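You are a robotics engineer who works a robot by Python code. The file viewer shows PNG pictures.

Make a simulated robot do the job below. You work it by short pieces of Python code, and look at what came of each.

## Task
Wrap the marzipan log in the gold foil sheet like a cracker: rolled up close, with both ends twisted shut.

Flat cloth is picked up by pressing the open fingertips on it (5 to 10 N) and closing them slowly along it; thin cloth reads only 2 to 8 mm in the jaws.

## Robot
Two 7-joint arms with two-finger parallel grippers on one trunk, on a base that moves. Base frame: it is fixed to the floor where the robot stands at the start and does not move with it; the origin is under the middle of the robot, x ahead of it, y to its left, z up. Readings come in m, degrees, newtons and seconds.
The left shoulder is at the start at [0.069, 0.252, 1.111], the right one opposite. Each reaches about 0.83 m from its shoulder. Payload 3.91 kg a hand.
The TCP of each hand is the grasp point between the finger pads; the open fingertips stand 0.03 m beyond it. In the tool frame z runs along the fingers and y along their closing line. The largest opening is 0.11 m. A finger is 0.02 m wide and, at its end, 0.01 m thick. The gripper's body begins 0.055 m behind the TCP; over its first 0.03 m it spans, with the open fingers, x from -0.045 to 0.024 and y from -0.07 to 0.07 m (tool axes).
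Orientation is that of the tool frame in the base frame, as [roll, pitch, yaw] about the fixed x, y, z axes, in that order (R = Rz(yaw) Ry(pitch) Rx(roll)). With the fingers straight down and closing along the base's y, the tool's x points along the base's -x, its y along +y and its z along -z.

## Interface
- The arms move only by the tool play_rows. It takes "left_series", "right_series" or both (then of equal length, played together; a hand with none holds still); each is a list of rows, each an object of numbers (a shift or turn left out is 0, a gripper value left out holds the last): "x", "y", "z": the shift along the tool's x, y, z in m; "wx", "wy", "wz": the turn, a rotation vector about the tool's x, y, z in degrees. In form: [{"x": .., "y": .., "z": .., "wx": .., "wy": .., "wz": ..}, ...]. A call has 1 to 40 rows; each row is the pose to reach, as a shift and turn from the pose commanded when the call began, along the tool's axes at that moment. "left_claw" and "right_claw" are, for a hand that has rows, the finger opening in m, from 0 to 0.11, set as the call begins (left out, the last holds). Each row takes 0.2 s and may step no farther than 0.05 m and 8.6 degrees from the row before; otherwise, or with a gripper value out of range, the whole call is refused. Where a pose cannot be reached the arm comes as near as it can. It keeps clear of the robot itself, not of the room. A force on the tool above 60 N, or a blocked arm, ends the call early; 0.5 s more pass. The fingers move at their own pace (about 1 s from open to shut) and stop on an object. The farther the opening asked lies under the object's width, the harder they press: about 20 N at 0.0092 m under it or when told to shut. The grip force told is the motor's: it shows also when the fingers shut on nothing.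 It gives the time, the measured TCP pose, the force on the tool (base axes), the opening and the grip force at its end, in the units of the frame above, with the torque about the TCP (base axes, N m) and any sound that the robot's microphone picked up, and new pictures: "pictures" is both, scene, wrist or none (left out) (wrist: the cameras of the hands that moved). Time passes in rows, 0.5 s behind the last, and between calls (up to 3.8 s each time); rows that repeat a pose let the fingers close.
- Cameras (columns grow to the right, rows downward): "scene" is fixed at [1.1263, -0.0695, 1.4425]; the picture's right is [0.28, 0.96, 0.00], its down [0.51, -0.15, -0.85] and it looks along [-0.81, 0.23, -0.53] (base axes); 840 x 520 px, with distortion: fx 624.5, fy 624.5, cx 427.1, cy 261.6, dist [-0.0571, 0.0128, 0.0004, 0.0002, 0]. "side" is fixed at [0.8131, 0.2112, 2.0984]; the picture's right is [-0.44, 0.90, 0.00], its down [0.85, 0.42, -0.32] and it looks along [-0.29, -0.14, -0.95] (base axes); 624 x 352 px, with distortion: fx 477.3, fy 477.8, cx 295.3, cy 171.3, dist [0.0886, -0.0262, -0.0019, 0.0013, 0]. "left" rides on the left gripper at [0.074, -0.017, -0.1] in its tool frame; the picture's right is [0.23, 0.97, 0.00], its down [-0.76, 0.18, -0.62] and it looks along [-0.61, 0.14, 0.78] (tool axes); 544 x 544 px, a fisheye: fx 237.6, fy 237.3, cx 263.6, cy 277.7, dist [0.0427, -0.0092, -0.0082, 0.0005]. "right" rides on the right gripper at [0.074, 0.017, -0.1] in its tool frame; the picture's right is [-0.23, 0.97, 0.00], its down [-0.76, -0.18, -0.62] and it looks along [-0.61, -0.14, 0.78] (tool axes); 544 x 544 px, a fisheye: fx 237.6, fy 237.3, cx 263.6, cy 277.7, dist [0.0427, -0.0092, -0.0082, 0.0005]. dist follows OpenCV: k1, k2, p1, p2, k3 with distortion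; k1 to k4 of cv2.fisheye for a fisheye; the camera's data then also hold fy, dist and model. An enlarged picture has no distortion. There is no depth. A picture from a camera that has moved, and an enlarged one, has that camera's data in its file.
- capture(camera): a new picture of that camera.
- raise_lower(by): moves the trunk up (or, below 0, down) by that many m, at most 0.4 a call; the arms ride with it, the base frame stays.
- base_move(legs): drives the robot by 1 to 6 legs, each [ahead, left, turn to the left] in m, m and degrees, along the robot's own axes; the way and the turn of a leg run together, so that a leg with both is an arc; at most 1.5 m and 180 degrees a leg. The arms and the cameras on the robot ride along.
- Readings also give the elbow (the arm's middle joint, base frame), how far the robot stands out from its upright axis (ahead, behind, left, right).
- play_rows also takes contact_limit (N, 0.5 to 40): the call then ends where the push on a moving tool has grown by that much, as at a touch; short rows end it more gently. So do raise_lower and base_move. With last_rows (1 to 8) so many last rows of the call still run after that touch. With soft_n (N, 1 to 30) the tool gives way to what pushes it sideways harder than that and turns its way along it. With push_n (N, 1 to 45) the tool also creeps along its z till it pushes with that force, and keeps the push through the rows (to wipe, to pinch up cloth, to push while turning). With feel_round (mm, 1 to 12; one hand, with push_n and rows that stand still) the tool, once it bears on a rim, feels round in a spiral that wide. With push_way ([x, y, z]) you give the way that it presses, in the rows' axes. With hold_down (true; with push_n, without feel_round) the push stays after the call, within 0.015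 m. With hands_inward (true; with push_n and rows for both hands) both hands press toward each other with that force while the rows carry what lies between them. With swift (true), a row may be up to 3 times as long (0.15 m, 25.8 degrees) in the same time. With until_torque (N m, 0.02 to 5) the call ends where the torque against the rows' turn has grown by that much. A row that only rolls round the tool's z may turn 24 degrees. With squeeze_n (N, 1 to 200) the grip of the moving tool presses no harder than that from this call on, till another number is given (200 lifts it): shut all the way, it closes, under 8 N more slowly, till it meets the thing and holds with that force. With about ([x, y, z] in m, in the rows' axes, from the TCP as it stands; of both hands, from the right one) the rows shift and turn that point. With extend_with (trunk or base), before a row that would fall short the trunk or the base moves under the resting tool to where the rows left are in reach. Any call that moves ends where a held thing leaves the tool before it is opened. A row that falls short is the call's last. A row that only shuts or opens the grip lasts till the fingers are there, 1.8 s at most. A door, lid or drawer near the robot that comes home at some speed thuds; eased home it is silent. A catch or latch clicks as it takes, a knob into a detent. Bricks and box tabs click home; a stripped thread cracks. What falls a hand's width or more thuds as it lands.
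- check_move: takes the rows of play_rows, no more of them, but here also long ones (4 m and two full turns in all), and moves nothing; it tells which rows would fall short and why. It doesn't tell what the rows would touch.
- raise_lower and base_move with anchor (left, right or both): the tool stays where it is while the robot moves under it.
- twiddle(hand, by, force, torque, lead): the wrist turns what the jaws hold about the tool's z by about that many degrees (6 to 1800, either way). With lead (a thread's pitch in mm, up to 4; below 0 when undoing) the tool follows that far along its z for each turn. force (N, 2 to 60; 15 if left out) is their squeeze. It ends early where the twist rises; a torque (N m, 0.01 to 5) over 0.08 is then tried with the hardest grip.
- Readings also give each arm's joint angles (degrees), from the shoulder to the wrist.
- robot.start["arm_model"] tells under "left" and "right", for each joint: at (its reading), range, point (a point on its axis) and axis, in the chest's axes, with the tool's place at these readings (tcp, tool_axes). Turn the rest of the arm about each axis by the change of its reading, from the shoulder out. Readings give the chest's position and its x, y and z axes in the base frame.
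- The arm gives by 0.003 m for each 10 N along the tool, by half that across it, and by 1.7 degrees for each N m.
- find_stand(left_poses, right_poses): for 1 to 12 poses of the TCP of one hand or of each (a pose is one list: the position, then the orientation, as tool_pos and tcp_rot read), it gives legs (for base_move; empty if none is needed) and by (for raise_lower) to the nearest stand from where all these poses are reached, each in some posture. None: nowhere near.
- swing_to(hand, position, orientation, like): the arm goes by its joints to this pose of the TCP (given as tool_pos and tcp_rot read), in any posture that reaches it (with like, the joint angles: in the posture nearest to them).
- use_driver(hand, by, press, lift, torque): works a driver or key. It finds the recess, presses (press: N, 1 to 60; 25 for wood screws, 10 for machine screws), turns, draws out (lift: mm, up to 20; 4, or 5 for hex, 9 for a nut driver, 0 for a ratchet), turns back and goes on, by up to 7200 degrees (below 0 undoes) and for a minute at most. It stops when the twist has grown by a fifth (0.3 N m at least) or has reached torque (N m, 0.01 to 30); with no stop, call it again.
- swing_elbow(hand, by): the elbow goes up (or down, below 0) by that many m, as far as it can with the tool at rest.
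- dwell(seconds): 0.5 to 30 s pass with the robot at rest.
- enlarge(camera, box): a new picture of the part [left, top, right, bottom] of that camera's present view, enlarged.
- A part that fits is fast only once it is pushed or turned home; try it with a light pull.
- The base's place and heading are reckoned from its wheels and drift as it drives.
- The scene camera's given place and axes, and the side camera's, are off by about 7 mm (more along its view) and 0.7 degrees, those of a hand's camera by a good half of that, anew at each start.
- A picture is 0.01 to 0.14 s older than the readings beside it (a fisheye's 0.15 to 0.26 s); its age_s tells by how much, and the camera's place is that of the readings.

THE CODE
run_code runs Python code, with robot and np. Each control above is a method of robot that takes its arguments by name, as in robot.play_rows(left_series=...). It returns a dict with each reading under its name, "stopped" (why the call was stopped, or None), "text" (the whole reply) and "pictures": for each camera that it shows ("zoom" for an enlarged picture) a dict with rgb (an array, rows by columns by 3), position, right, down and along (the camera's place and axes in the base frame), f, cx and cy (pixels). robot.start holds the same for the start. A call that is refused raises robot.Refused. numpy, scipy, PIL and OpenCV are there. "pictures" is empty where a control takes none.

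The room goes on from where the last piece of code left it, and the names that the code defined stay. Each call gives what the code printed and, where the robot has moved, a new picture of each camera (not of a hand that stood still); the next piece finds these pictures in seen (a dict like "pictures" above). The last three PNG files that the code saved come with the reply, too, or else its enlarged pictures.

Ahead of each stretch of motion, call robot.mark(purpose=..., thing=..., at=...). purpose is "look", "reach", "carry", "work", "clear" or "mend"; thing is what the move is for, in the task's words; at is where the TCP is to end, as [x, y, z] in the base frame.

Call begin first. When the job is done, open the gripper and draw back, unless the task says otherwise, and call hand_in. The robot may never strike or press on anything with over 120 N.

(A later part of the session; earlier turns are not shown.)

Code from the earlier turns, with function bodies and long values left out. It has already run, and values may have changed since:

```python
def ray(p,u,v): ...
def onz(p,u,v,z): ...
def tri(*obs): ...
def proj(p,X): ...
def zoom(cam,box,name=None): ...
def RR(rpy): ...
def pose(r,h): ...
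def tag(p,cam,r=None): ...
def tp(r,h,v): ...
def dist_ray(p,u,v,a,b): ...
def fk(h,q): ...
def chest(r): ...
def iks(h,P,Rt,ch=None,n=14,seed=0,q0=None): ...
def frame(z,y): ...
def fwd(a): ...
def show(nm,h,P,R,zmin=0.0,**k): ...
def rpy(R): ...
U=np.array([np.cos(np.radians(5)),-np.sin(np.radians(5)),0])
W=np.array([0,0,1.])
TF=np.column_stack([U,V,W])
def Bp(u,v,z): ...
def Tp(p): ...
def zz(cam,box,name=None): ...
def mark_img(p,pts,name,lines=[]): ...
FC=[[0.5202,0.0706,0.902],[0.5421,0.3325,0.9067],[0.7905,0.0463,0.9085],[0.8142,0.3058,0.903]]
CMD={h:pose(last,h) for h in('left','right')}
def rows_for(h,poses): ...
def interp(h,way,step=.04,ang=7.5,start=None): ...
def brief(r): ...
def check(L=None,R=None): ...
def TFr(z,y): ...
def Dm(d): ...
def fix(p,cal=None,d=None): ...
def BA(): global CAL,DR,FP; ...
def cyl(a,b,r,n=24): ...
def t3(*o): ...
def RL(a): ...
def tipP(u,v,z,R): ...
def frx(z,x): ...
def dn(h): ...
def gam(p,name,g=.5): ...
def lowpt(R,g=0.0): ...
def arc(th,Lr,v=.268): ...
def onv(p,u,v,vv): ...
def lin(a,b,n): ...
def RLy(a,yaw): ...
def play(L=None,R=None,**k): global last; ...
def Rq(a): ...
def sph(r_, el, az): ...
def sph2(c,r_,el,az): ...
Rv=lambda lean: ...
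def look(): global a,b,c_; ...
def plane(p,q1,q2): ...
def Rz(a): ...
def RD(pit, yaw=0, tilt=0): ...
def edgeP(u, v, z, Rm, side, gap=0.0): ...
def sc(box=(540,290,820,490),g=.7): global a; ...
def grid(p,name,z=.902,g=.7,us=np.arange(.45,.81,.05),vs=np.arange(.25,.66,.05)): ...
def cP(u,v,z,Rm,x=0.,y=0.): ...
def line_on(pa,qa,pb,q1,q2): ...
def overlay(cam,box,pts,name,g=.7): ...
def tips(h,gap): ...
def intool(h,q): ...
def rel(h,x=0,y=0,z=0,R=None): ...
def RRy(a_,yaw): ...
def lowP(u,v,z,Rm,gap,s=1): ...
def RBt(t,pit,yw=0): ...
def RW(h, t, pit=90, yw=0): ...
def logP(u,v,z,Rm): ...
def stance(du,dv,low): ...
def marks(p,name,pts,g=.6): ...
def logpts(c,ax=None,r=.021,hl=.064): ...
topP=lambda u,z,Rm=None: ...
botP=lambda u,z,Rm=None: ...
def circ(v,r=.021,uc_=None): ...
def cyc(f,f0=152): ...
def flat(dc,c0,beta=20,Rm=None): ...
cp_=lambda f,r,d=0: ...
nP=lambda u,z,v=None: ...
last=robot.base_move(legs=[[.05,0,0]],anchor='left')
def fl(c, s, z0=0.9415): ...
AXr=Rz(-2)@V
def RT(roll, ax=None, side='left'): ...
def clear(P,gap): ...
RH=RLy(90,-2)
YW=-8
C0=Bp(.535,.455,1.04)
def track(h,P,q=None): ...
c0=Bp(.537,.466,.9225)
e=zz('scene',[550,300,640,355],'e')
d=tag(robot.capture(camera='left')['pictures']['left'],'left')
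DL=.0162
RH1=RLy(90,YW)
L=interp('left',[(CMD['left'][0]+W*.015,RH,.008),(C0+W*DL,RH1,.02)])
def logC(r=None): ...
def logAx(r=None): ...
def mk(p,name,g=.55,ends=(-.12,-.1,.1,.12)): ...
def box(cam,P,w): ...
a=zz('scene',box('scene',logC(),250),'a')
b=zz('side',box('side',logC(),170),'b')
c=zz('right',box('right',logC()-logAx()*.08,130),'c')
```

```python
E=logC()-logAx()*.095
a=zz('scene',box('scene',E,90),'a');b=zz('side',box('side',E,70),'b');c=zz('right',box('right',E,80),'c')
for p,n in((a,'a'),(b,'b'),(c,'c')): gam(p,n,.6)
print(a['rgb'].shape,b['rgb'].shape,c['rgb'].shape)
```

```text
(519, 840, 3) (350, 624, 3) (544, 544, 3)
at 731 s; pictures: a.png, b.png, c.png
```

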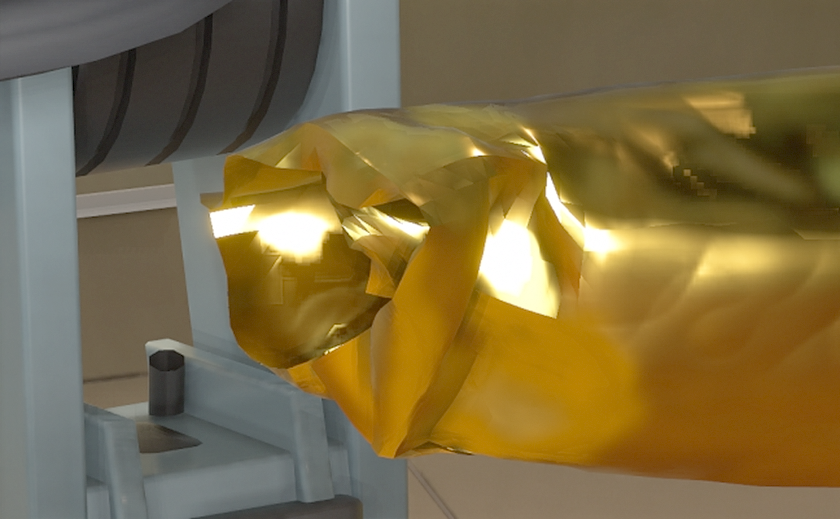

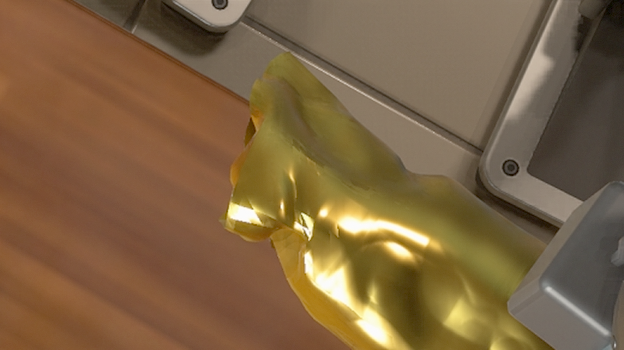

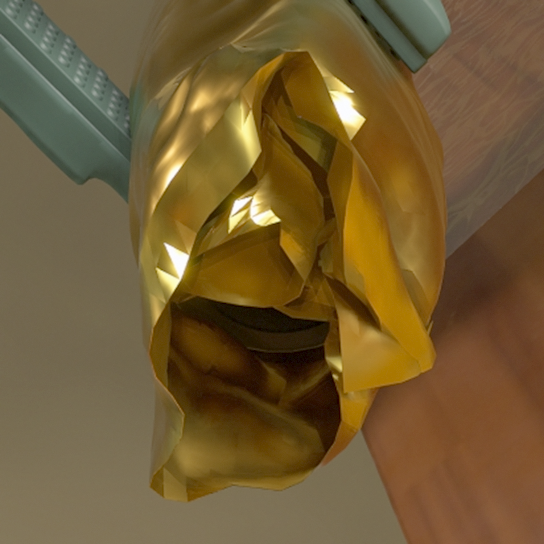

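```python
def LC(P):
    c=logC();ax=logAx();f=np.cross(ax,W);f/=np.linalg.norm(f);d=P-c
    return np.round([d@ax,d@f,d@np.cross(f,ax)],4)
def t3L(*o):
    x,r_=t3(*o);return LC(Bp(*x)),np.round(r_,4)
print('near corner',t3L((c,160,495),(a,205,200),(b,287,53)))
print('top apex',t3L((c,295,52),(a,535,158)),t3L((c,295,52),(a,535,158),(b,230,222)))
print('far bottom',t3L((c,430,368),(a,390,455)))
print('near top',t3L((c,152,350),(a,228,157)))
print('top rim',t3L((c,262,150),(a,425,215)),t3L((c,200,235),(a,325,175)))
print('bottom',t3L((c,320,468),(a,270,368)))
print(Tp(fix(c)['position']))
print('right fingers in log frame',LC(tp(last,'right',[0,.04,.03])),LC(tp(last,'right',[0,-.04,.03])))
```

```text
near corner (array([-0.1187, -0.0239, -0.0033]), array([0.0012, 0.0003, 0.0012]))
top apex (array([-0.0903,  0.0213,  0.0241]), array([0.0035, 0.0035])) (array([-0.0997,  0.0267,  0.027 ]), array([0.0045, 0.0082, 0.0061]))
far bottom (array([-0.0995,  0.0097, -0.0233]), array([0.0007, 0.0007]))
near top (array([-0.1207, -0.0094,  0.0128]), array([0.0005, 0.0005]))
top rim (array([-0.1012,  0.0138,  0.0166]), array([0.0007, 0.0007])) (array([-0.1115,  0.003 ,  0.0168]), array([0.0006, 0.0006]))
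bottom (array([-0.1114, -0.0084, -0.0197]), array([0.0011, 0.0011]))
[0.5502 0.1531 1.1078]
right fingers in log frame [-0.1683  0.0356 -0.0116] [-0.1681 -0.0336  0.0285]
at 731 s; pictures: none, as the robot has not moved
```

```python
def setframe(sign=1):
    global FC,FA,FF,FU
    FC=logC();FA=logAx()*sign;FF=np.cross(FA,W);FF/=np.linalg.norm(FF);FU=np.cross(FF,FA)
setframe()
def LC(P):
    d=P-FC;return np.round([d@FA,d@FF,d@FU],4)
def TW(s,roll,ef=0,eu=0):
    Rm=RT(roll,FA,'right');return (FC+FA*(s-.03)+FF*ef+FU*eu,Rm)
def st():
    F=np.array(last.get('right_mean force',last['right_contact_force']) or last['right_contact_force']);M=np.array(last['right_moment']);Fl=np.array(last['left_contact_force']);Ml=np.array(last['left_moment'])
    B=np.array([FA,FF,FU]);Rm=pose(last,'right')[1];x=Rm[:,0]
    print('tip',LC(tp(last,'right',[0,0,.03])),'roll %.0f'%np.degrees(np.arctan2(x@FF,x@FU)),'q7',last['right_joint angles'][6],'gap',last['right_finger_gap'],last['right_gripper_force'],'FR',np.round(B@F,1),'MR',np.round(B@M,2),'| FL',np.round(B@Fl,1),'ML',np.round(B@Ml,2),'gapL',last['left_finger_gap'],'logC',LC(logC()))
def pics(w=130,right=True):
    global a,b,c
    E=FC-FA*.085
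    a=zz('scene',box('scene',E,w),'a');b=zz('side',box('side',E,int(w*.7)),'b')
    gam(a,'a',.6);gam(b,'b',.6)
    if right: c=zz('right',box('right',E,150),'c');gam(c,'c',.6)
robot.mark(purpose='reach',thing='right end of the foil roll',at=[float(x) for x in TW(-.081,-5,.009)[0]])
Rr=interp('right',[(*TW(-.135,0,.006,.002),.015),(*TW(-.081,-5,.009,.001),.012)])
play(R=Rr+[Rr[-1]],right_claw=.09);st();pics()
```

```text
t 733.1 stopped None
left uvz [0.5336 0.4543 1.0594] z [ 0.01  0.   -1.  ] y [ 0.99 -0.14  0.01] F [ 0.3  1.2 -2.1] M [-0.02 -0.   -0.03] gap 0.0453 20.1 q [93.3, 15.6, -78.7, 98.3, 82.2, -100.0, -16.7]
right uvz [0.5263 0.3429 1.0441] z [0.14 0.99 0.01] y [ 0.99 -0.14  0.09] F [ 0.4  0.1 -0.8] M [-0.03 -0.03  0.01] gap 0.09 0.2 q [36.4, 44.0, -39.8, 109.2, -49.5, 40.3, -83.5]
  > right joints allow a turn about the tool's z of: [340.0, -100.0]
tip [-0.0814  0.0083  0.0012] roll -5 q7 -83.5 gap 0.09 0.2 FR [ 0.2  0.4 -0.8] MR [-0.04 -0.02  0.01] | FL [ 1.3  0.1 -2.1] ML [-0.   -0.02 -0.03] gapL 0.0453 logC [ 0.      0.0001 -0.0001]
at 733 s; pictures: scene, right, side, a.png, b.png, c.png
```

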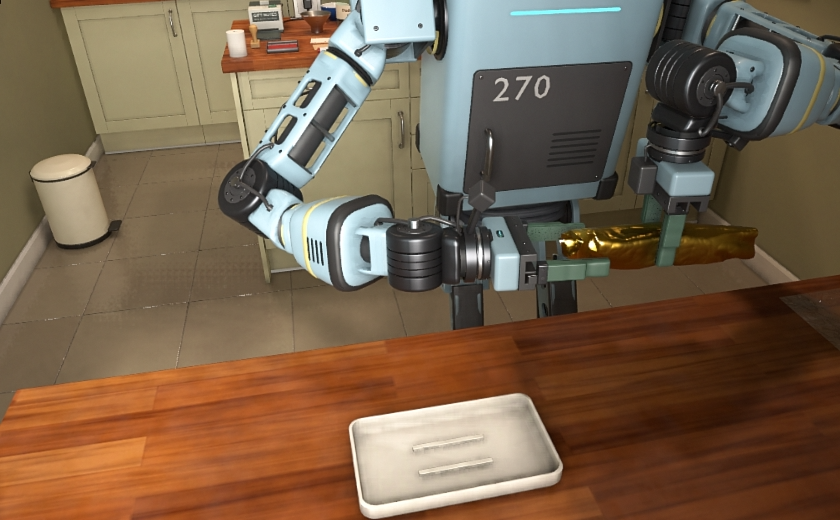

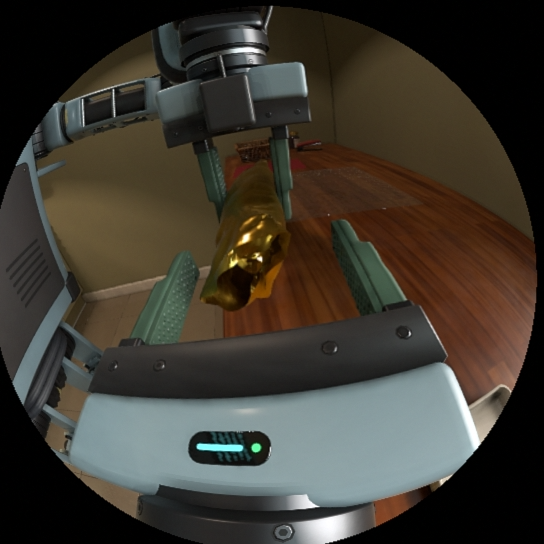

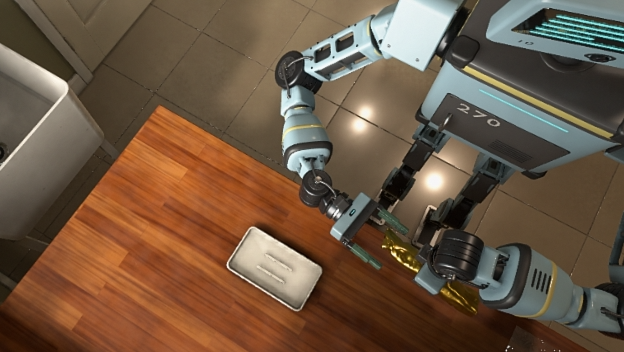

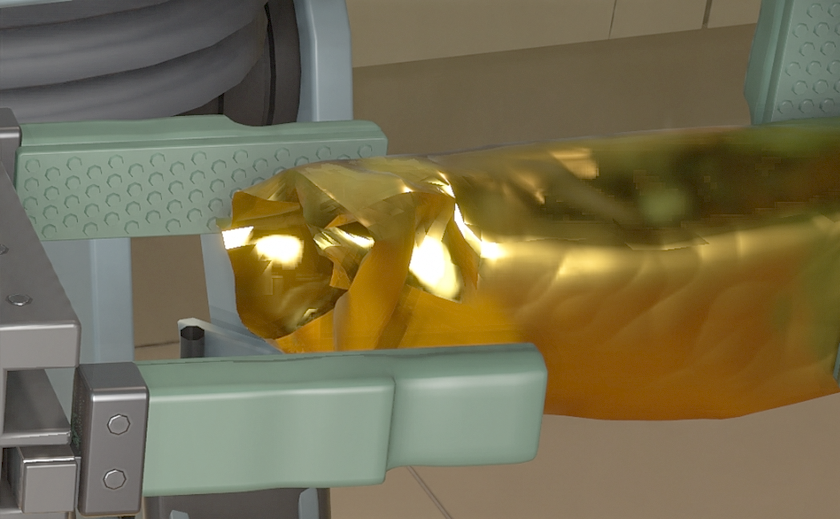

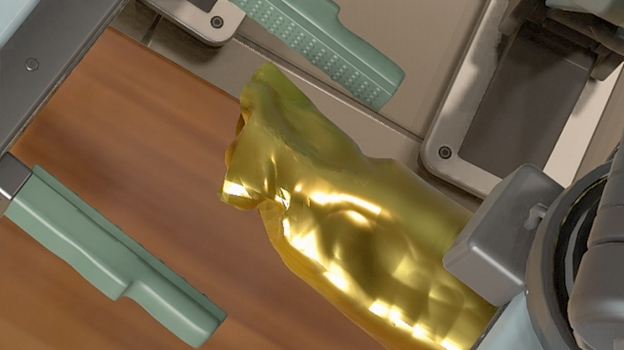

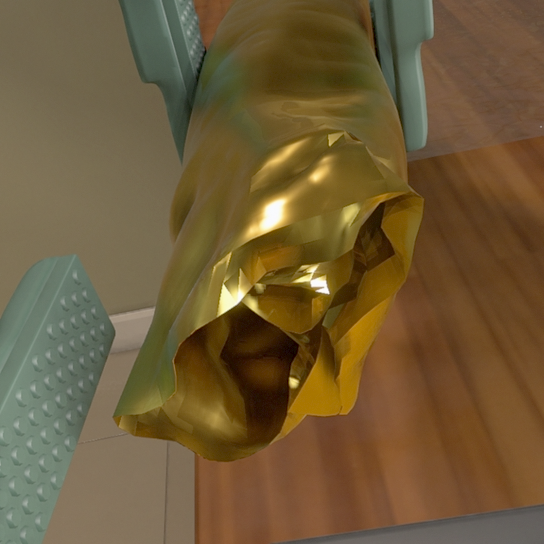

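```python
robot.mark(purpose='work',thing='right end of the foil roll',at=[float(x) for x in TW(-.09,-5,.003)[0]])
play(R=[CMD['right']]*7,right_claw=0.);st();pics()
```

```text
t 735.7 stopped None
left uvz [0.5337 0.4539 1.0583] z [ 0.01  0.   -1.  ] y [ 0.99 -0.13  0.01] F [ 2.  -1.7 -1.2] M [-0.05 -0.04  0.16] gap 0.0453 19.5 q [93.3, 15.6, -78.7, 98.2, 82.2, -99.9, -16.5]
right uvz [0.5263 0.3433 1.0442] z [0.14 0.99 0.01] y [ 0.99 -0.14  0.09] F [-3.3  0.7 -0.7] M [0.01 0.   0.1 ] gap 0.0021 20.1 q [36.5, 43.9, -39.8, 109.1, -49.4, 40.6, -83.4]
  > left_mean force: [1.4, -0.96, -2.18]
  > right_mean force: [-1.33, 0.91, 0.13]
  > right joints allow a turn about the tool's z of: [340.0, -100.0]
tip [-0.081   0.0081  0.0013] roll -5 q7 -83.4 gap 0.0021 20.1 FR [ 0.6 -1.5  0.1] MR [0.   0.01 0.1 ] | FL [-1.5  2.2 -1.2] ML [-0.05 -0.04  0.16] gapL 0.0453 logC [-0.0004  0.0002 -0.0012]
at 736 s; pictures: scene, right, side, a.png, b.png, c.png
```

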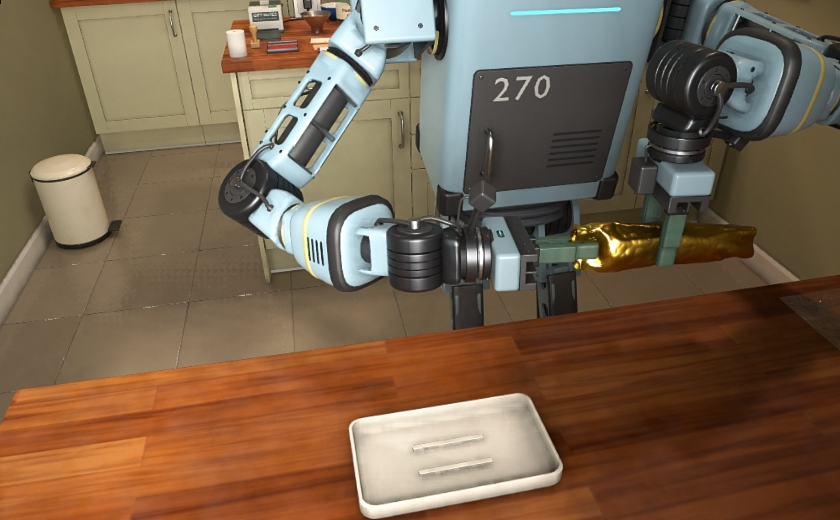

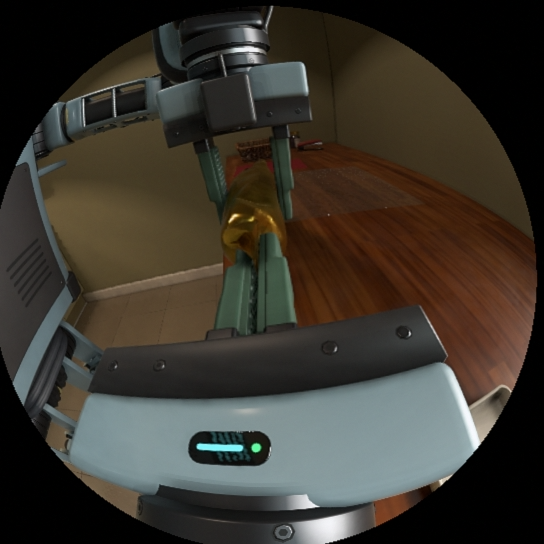

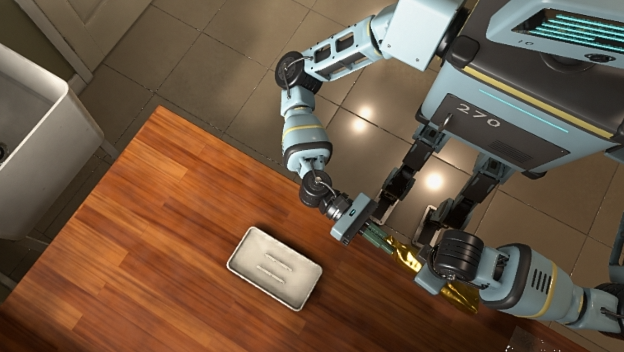

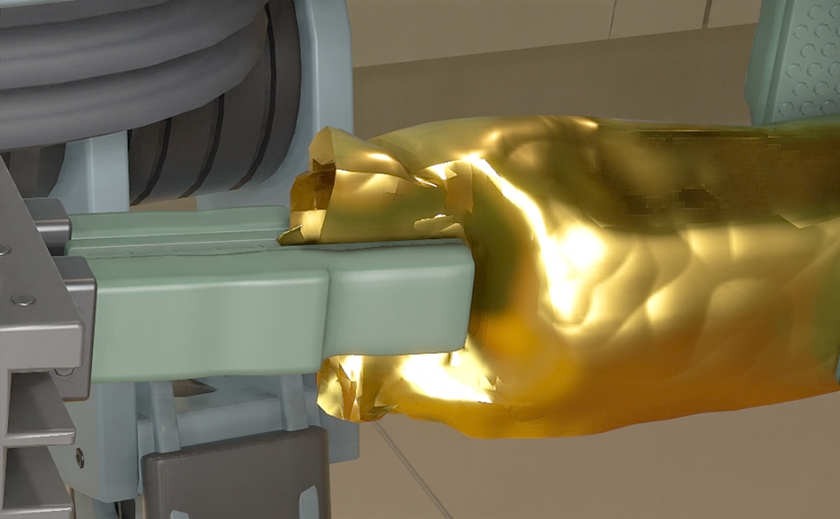

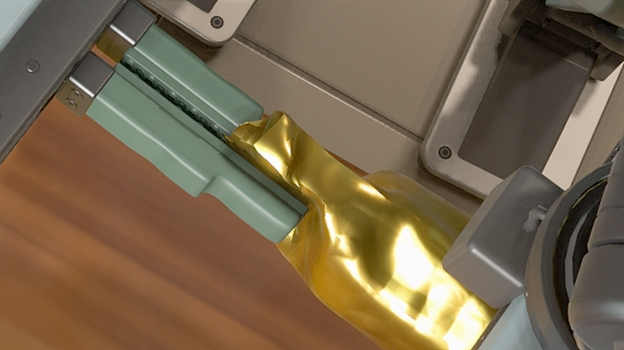

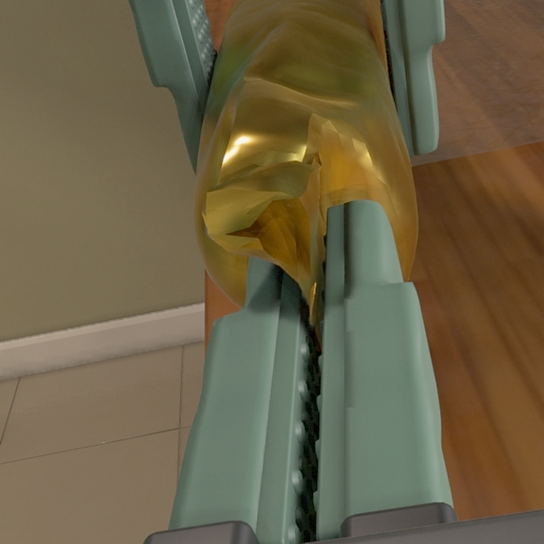

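```python
import io,contextlib
def q(*a_,**k):
    with contextlib.redirect_stdout(io.StringIO()): r=play(*a_,**k)
    if r['stopped']: print('STOP',r['stopped'])
    return r
def Fr():
    m=last.get('right_mean force');F=np.array(m if m is not None else last['right_contact_force']);return np.array([FA,FF,FU])@F
for s,ef in((-.085,.007),(-.088,.005),(-.091,.004),(-.094,.003)):
    P=TW(s,-5,ef,.001);q(R=[P,P,P]);st()
    if np.linalg.norm(Fr())>6.5: break
pics()
```

```text
tip [-0.0842  0.0058  0.001 ] roll -5 q7 -83.8 gap 0.0021 20.3 FR [ 2.4 -1.1 -0.1] MR [-0.02 -0.01  0.02] | FL [-1.8  0.1 -3.5] ML [ 0.02 -0.04  0.04] gapL 0.0453 logC [-0.0001  0.0001 -0.0007]
tip [-0.0854  0.0047  0.0017] roll -5 q7 -84.0 gap 0.0021 20.2 FR [ 2.6  0.6 -0.4] MR [-0.03 -0.02 -0.04] | FL [-2.  -0.6 -1.8] ML [-0.   -0.05 -0.09] gapL 0.0453 logC [-0.0002 -0.0002 -0.0007]
tip [-0.0894  0.0045  0.0012] roll -5 q7 -84.3 gap 0.0021 19.8 FR [4.8 0.9 0.1] MR [-0.    0.03 -0.05] | FL [-4.4 -0.9 -2.5] ML [ 0.01 -0.03 -0.12] gapL 0.0453 logC [-0.0019 -0.0005 -0.0005]
tip [-0.092   0.0043  0.0015] roll -5 q7 -84.5 gap 0.0021 19.5 FR [ 5.4  1.4 -0. ] MR [ 0.03 -0.02 -0.08] | FL [-5.1 -1.4 -1.7] ML [ 0.01 -0.13 -0.15] gapL 0.0453 logC [-0.0024 -0.0007 -0.0004]
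at 739 s; pictures: scene, right, side, a.png, b.png, c.png
```

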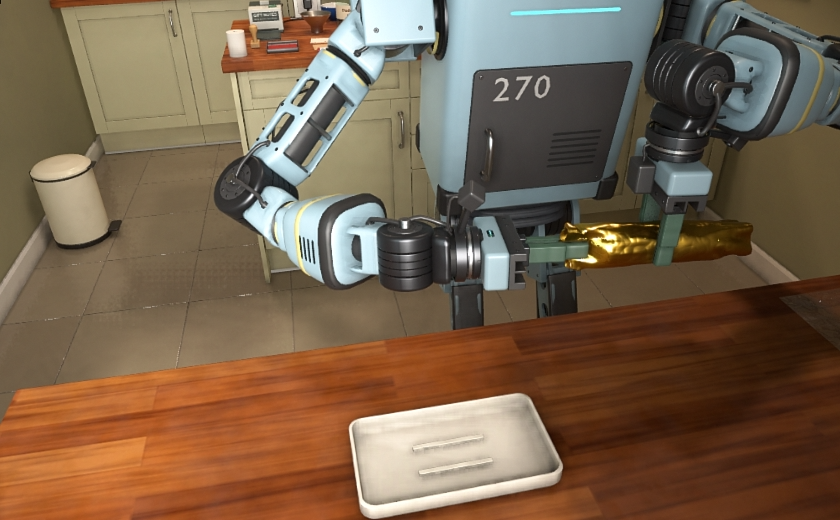

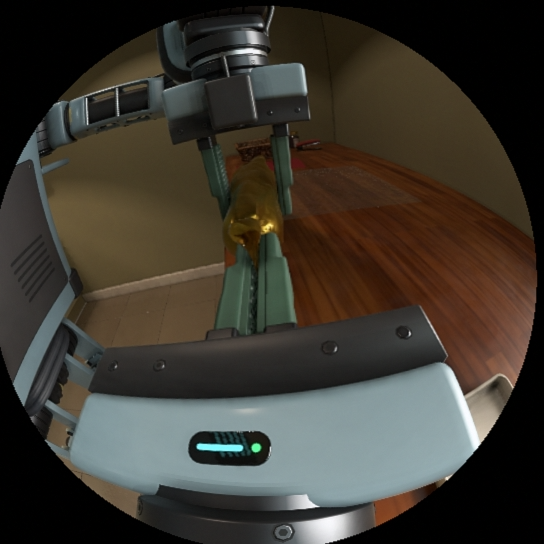

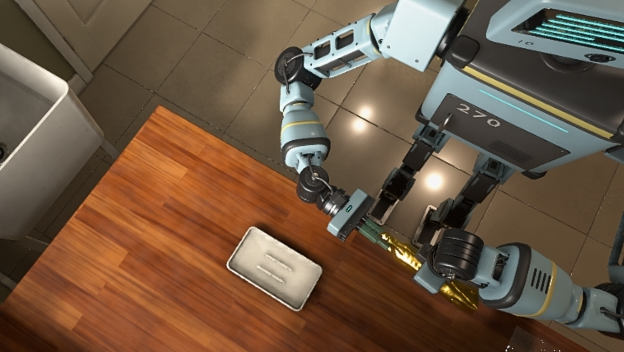

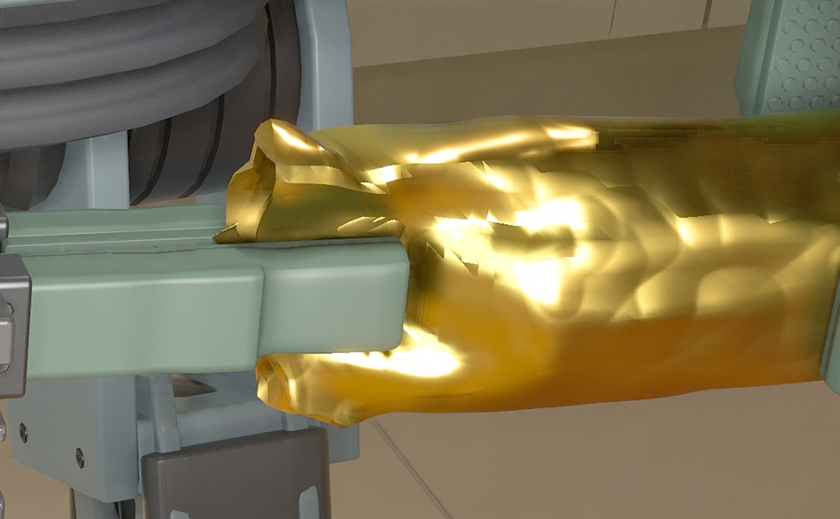

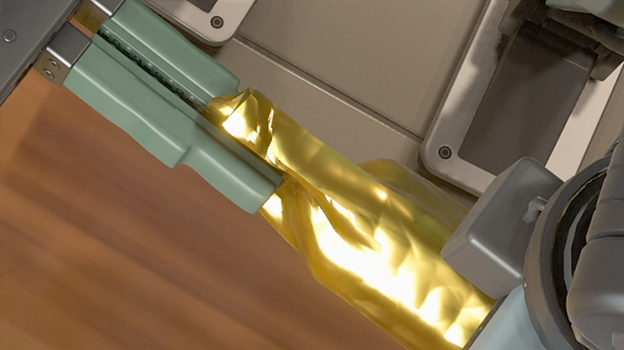

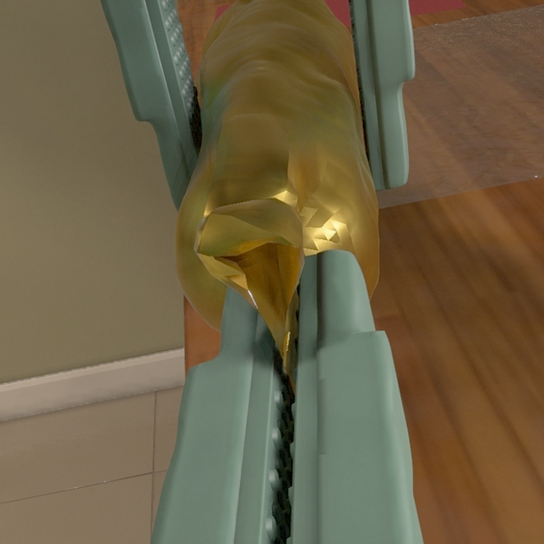

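```python
for s,ef in((-.098,.003),(-.102,.002),(-.106,.002)):
    P=TW(s,-5,ef,.001);q(R=[P,P,P]);st()
    if np.linalg.norm(Fr())>8: break
pics()
```

```text
tip [-0.0948  0.0047  0.0027] roll -5 q7 -84.7 gap 0.0021 19.4 FR [ 7.1  1.7 -0.1] MR [ 0.   -0.04 -0.05] | FL [-7.3 -1.7 -2.2] ML [ 0.08 -0.11 -0.24] gapL 0.0453 logC [-0.0025 -0.001  -0.0006]
tip [-0.0974  0.0022  0.0024] roll -5 q7 -85.0 gap 0.0021 19.6 FR [10.3  3.1 -0.1] MR [-0.02 -0.01 -0.08] | FL [-10.8  -2.4  -2.6] ML [ 0.06 -0.19 -0.29] gapL 0.0453 logC [-0.0038 -0.0031 -0.0005]
at 740 s; pictures: scene, right, side, a.png, b.png, c.png
```

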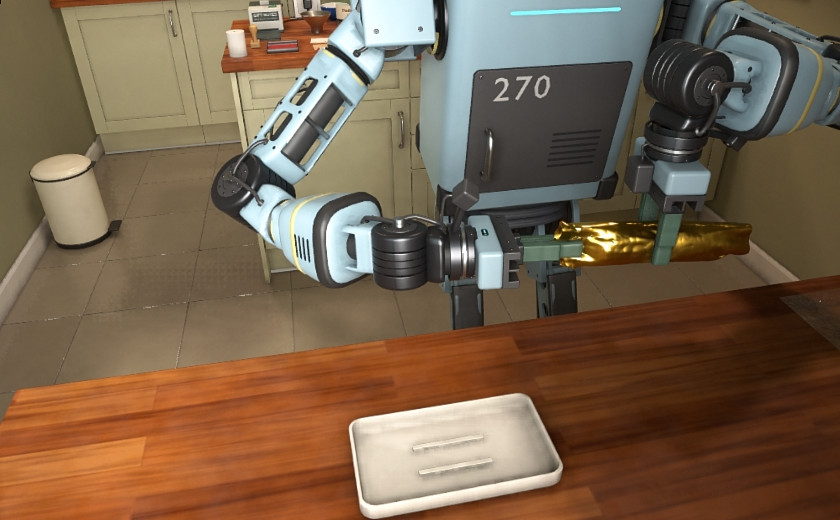

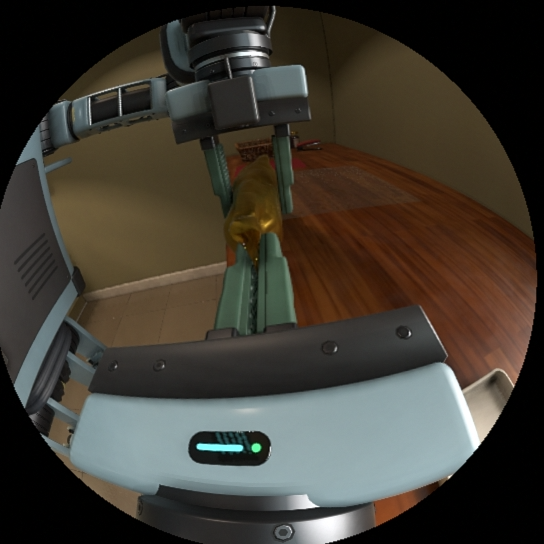

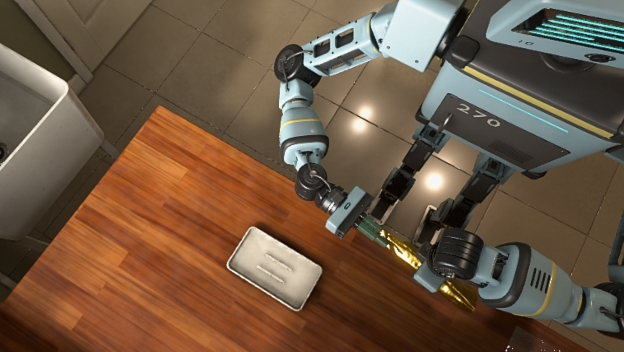

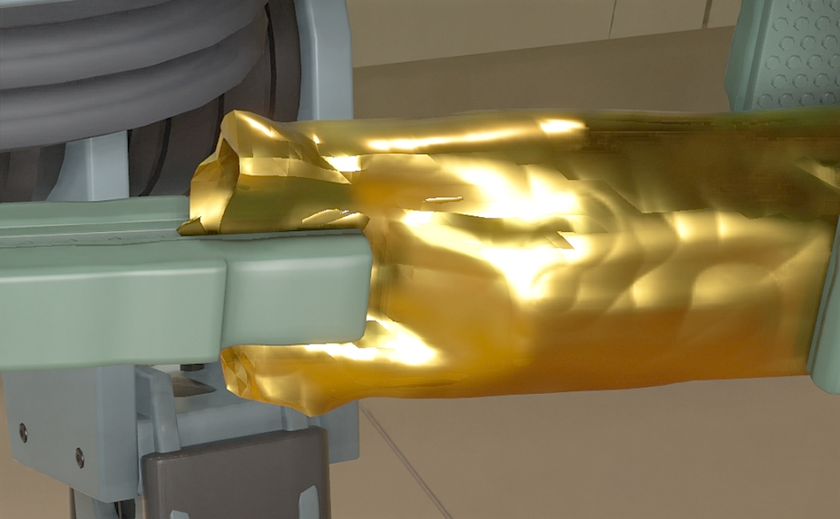

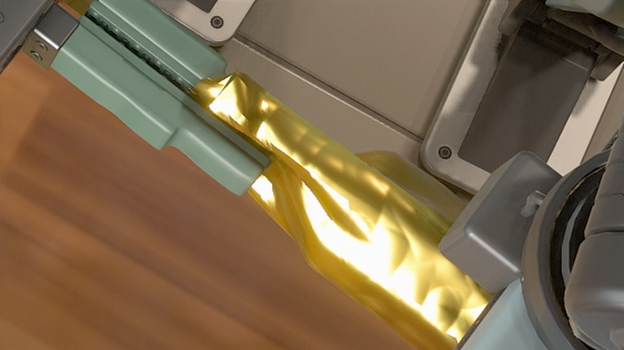

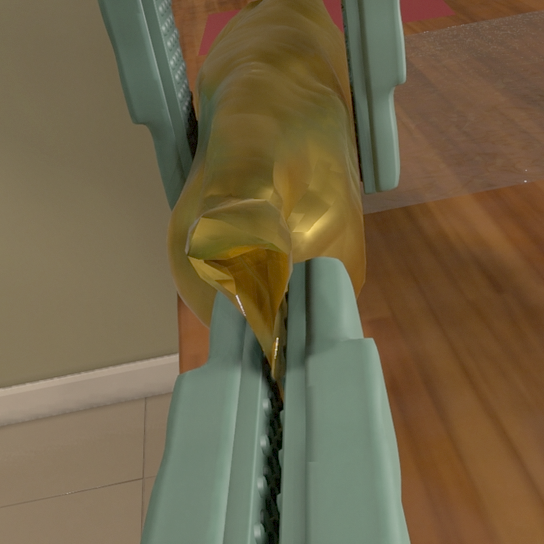

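```python
S=dict(s=-.102,roll=-5,ef=.002,eu=.001)
def twist(to,step=15,Ft=5.,gain=.0006,rows=1,verbose=True):
    while abs(to-S['roll'])>.1:
        F=Fr();d=np.clip(to-S['roll'],-step,step)
        S['s']+=float(np.clip((F[0]-Ft)*gain,-.0015,.004));S['s']=min(S['s'],S.get('smax',-.079))
        P0=CMD['right'];r0=S['roll'];S['roll']+=d
        n=int(np.ceil(abs(d)/8.))
        P1=TW(S['s'],S['roll'],S['ef'],S['eu'])
        q(R=interp('right',[P1],ang=8.,step=.01))
        if verbose: st()
        if last['stopped'] or Fr()[0]>16: break
twist(40,step=22.5)
pics()
```

```text
tip [-0.0956  0.0041  0.0003] roll 17 q7 -65.7 gap 0.0021 19.9 FR [ 6.8  1.9 -0.1] MR [-0.04  0.03 -0.09] | FL [-7.  -1.7 -1.7] ML [ 0.1  -0.11 -0.22] gapL 0.0453 logC [-0.0034 -0.0015 -0.0005]
tip [-0.0944  0.0022  0.0026] roll 40 q7 -47.1 gap 0.0021 20.2 FR [ 6.9  2.  -0. ] MR [-0.04 -0.01 -0.07] | FL [-7.1 -1.1 -2.4] ML [ 0.09 -0.15 -0.22] gapL 0.0453 logC [-0.0034 -0.0017 -0.0005]
at 742 s; pictures: scene, right, side, a.png, b.png, c.png
```

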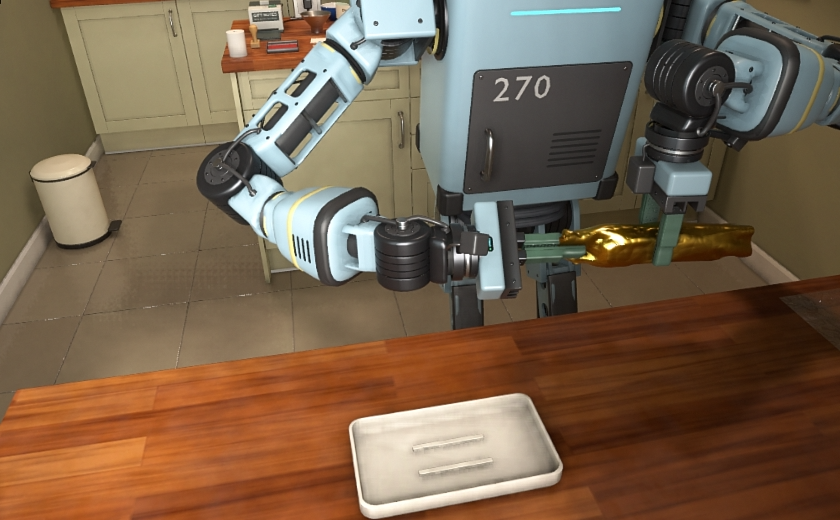

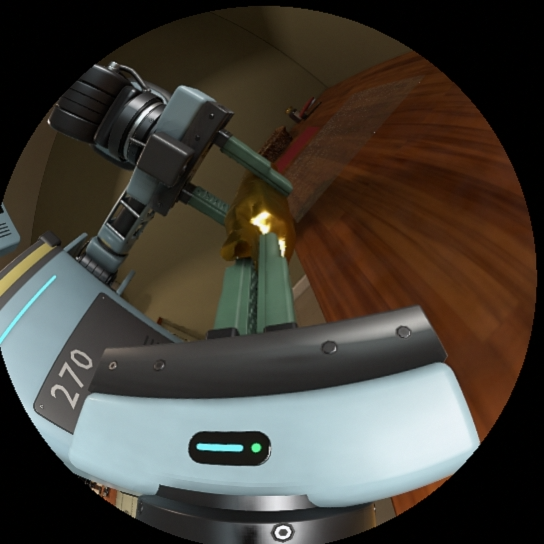

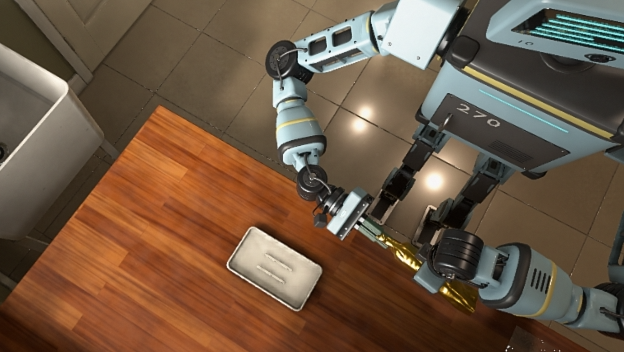

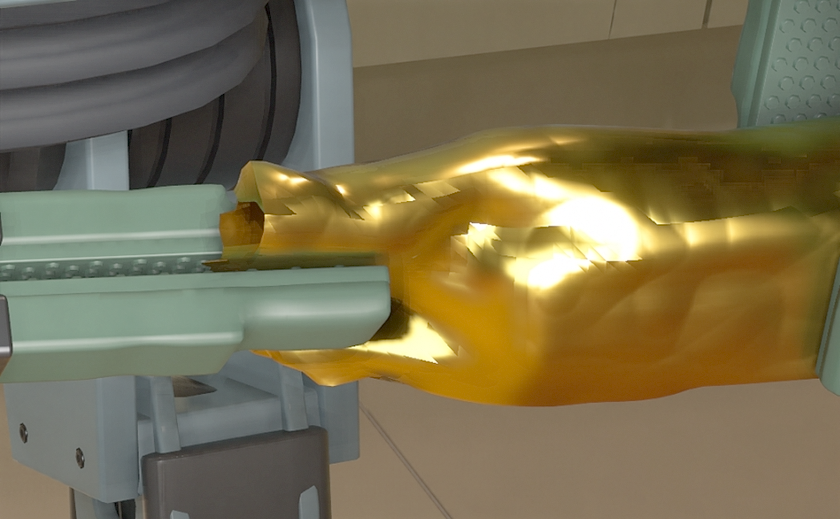

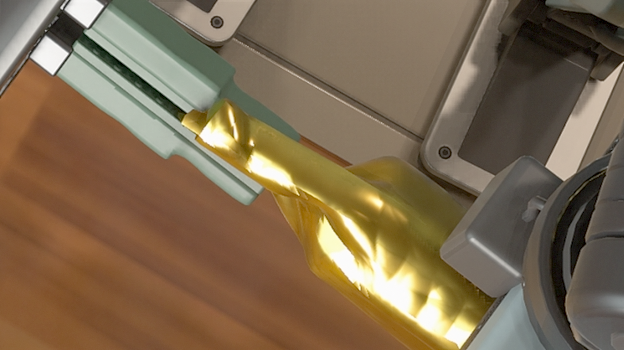

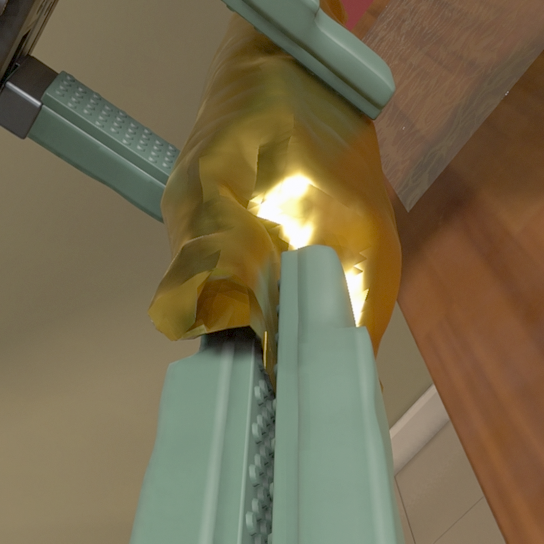

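```python
P0=TW(-.0945,40,.001,.001);P1=TW(-.0965,40,.001,.001);P2=TW(-.0985,40,0.,.001)
q(R=[P0,P0,P1,P2]+[TW(-.0985,r_,0.,.001) for r_ in np.linspace(40,-75,8)[1:]],right_claw=.072);st()
S.update(s=-.0985,roll=-75,ef=0.,eu=.001)
pics()
```

```text
tip [-0.098  -0.0003  0.0008] roll -75 q7 -145.8 gap 0.0726 0.1 FR [ 0.8 -0.6  0.2] MR [0.   0.01 0.01] | FL [-0.7  0.1 -2.7] ML [-0.03  0.01  0.  ] gapL 0.0453 logC [ 0.0004  0.0003 -0.0003]
at 745 s; pictures: scene, right, side, a.png, b.png, c.png
```

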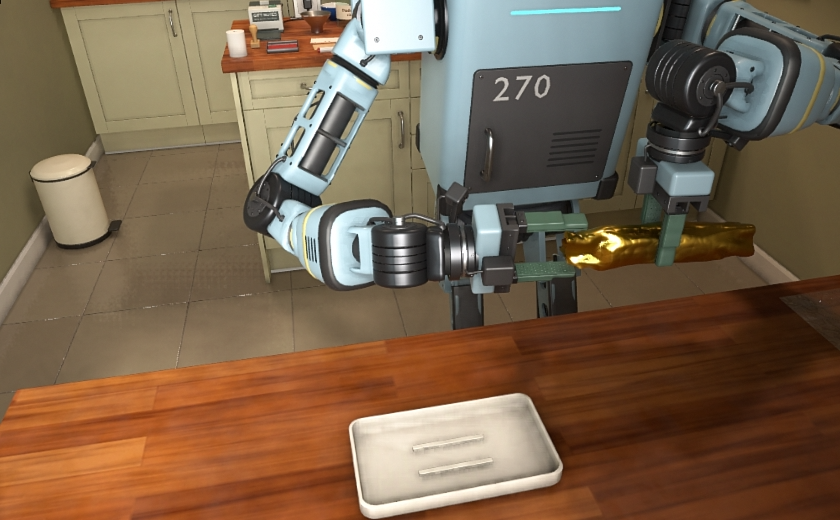

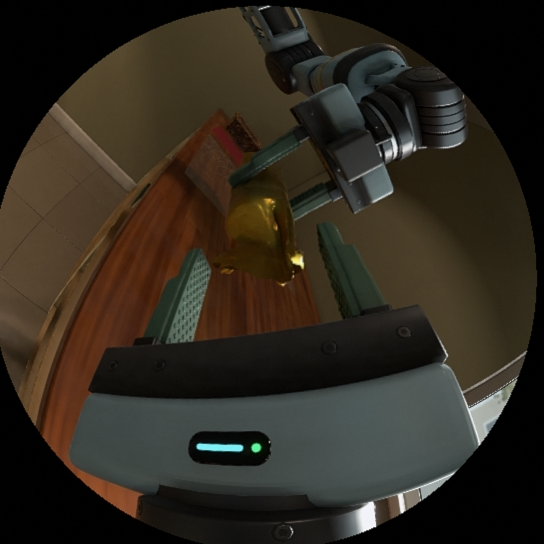

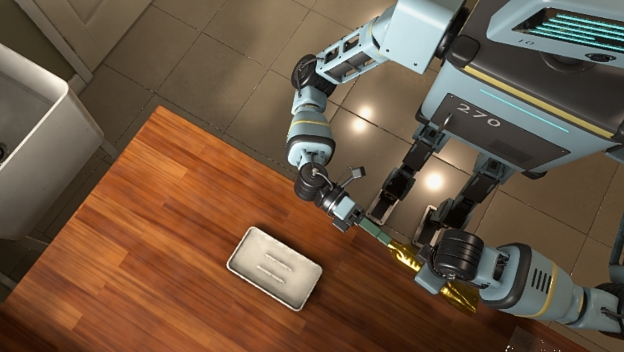

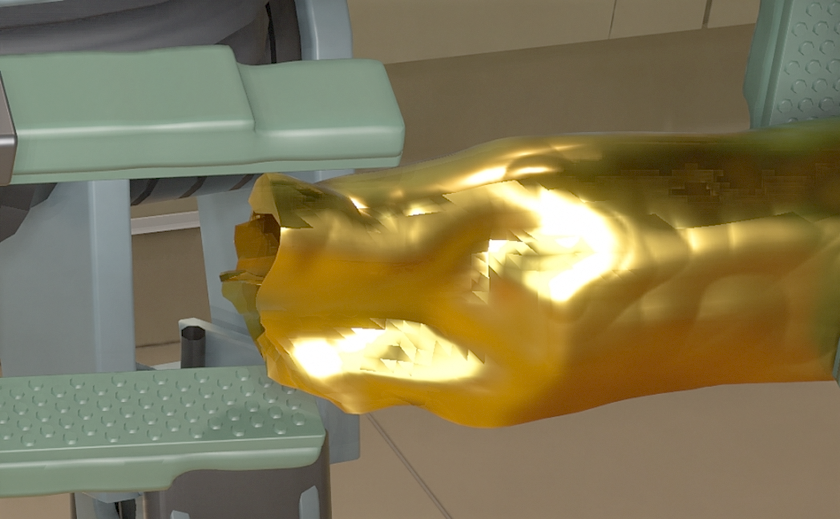

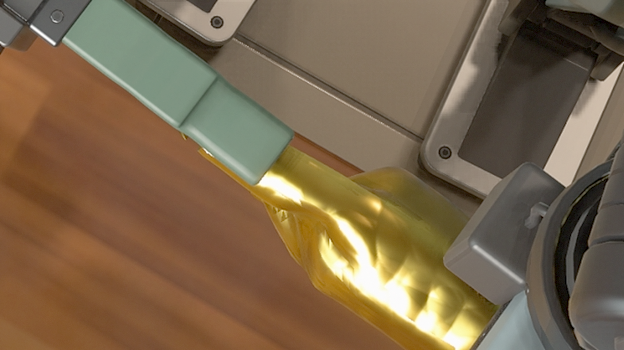

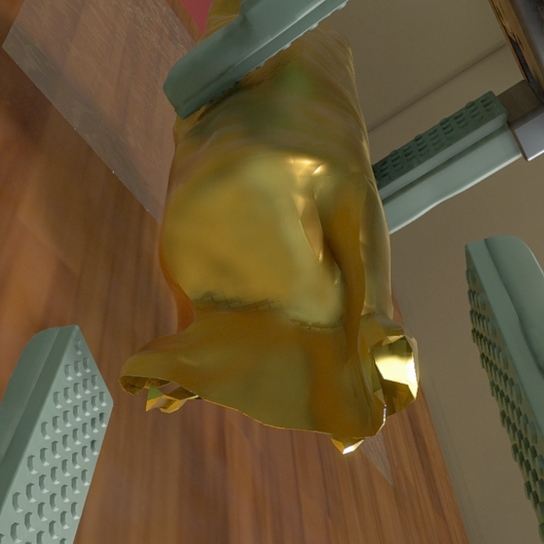

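```python
print('bottom',t3L((c,122,378),(a,355,412)),t3L((c,150,405),(a,275,378)))
print('top',t3L((c,415,365),(a,265,175)))
print('mid tip',t3L((c,345,452),(a,222,275)))
print(LC(tp(last,'right',[0,.036,.03])),LC(tp(last,'right',[0,-.036,.03])))
marks(c,'c',[('%d'%round(y*1000),tp(last,'right',[x,y,z])) for x in(0,) for y in(-.03,-.015,0,.015,.03) for z in(.03,.015)]+logpts(FC,FA,hl=.07))
```

```text
bottom (array([-0.0935, -0.0015, -0.0355]), array([0.0005, 0.0005])) (array([-0.1102, -0.0019, -0.0259]), array([0.0004, 0.0004]))
top (array([-0.1202,  0.0052,  0.0239]), array([0.0005, 0.0005]))
mid tip (array([-0.1278,  0.0116,  0.0071]), array([0.0005, 0.0005]))
[-0.0981  0.0089  0.0356] [-0.0979 -0.0095 -0.034 ]
at 745 s; pictures: c.png
```

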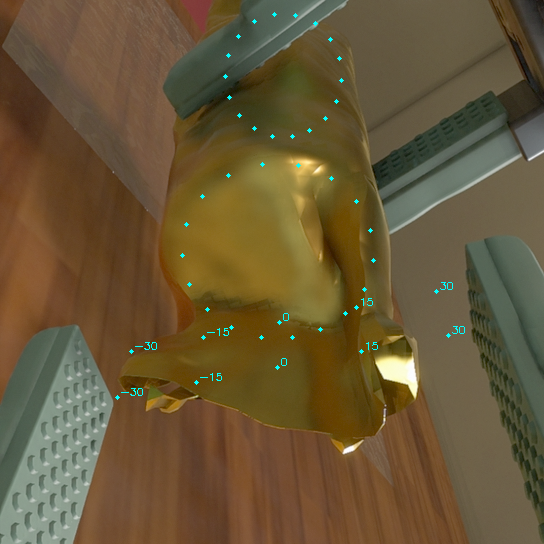

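```python
Pa=TW(-.096,-78,.002,-.005);Pb=TW(-.0885,-80,.003,-.005)
q(R=[Pa,Pb],right_claw=.072)
q(R=[Pb]*6,right_claw=0.);st()
S.update(s=-.0885,roll=-80,ef=.003,eu=-.005)
pics()
```

```text
tip [-0.0876  0.003  -0.0043] roll -80 q7 -150.0 gap 0.0023 20.2 FR [0.7 0.  0.1] MR [ 0.01 -0.    0.01] | FL [-0.7  1.2 -3.1] ML [ 0.    0.01 -0.02] gapL 0.0453 logC [ 0.0002  0.0003 -0.0005]
at 748 s; pictures: scene, right, side, a.png, b.png, c.png
```

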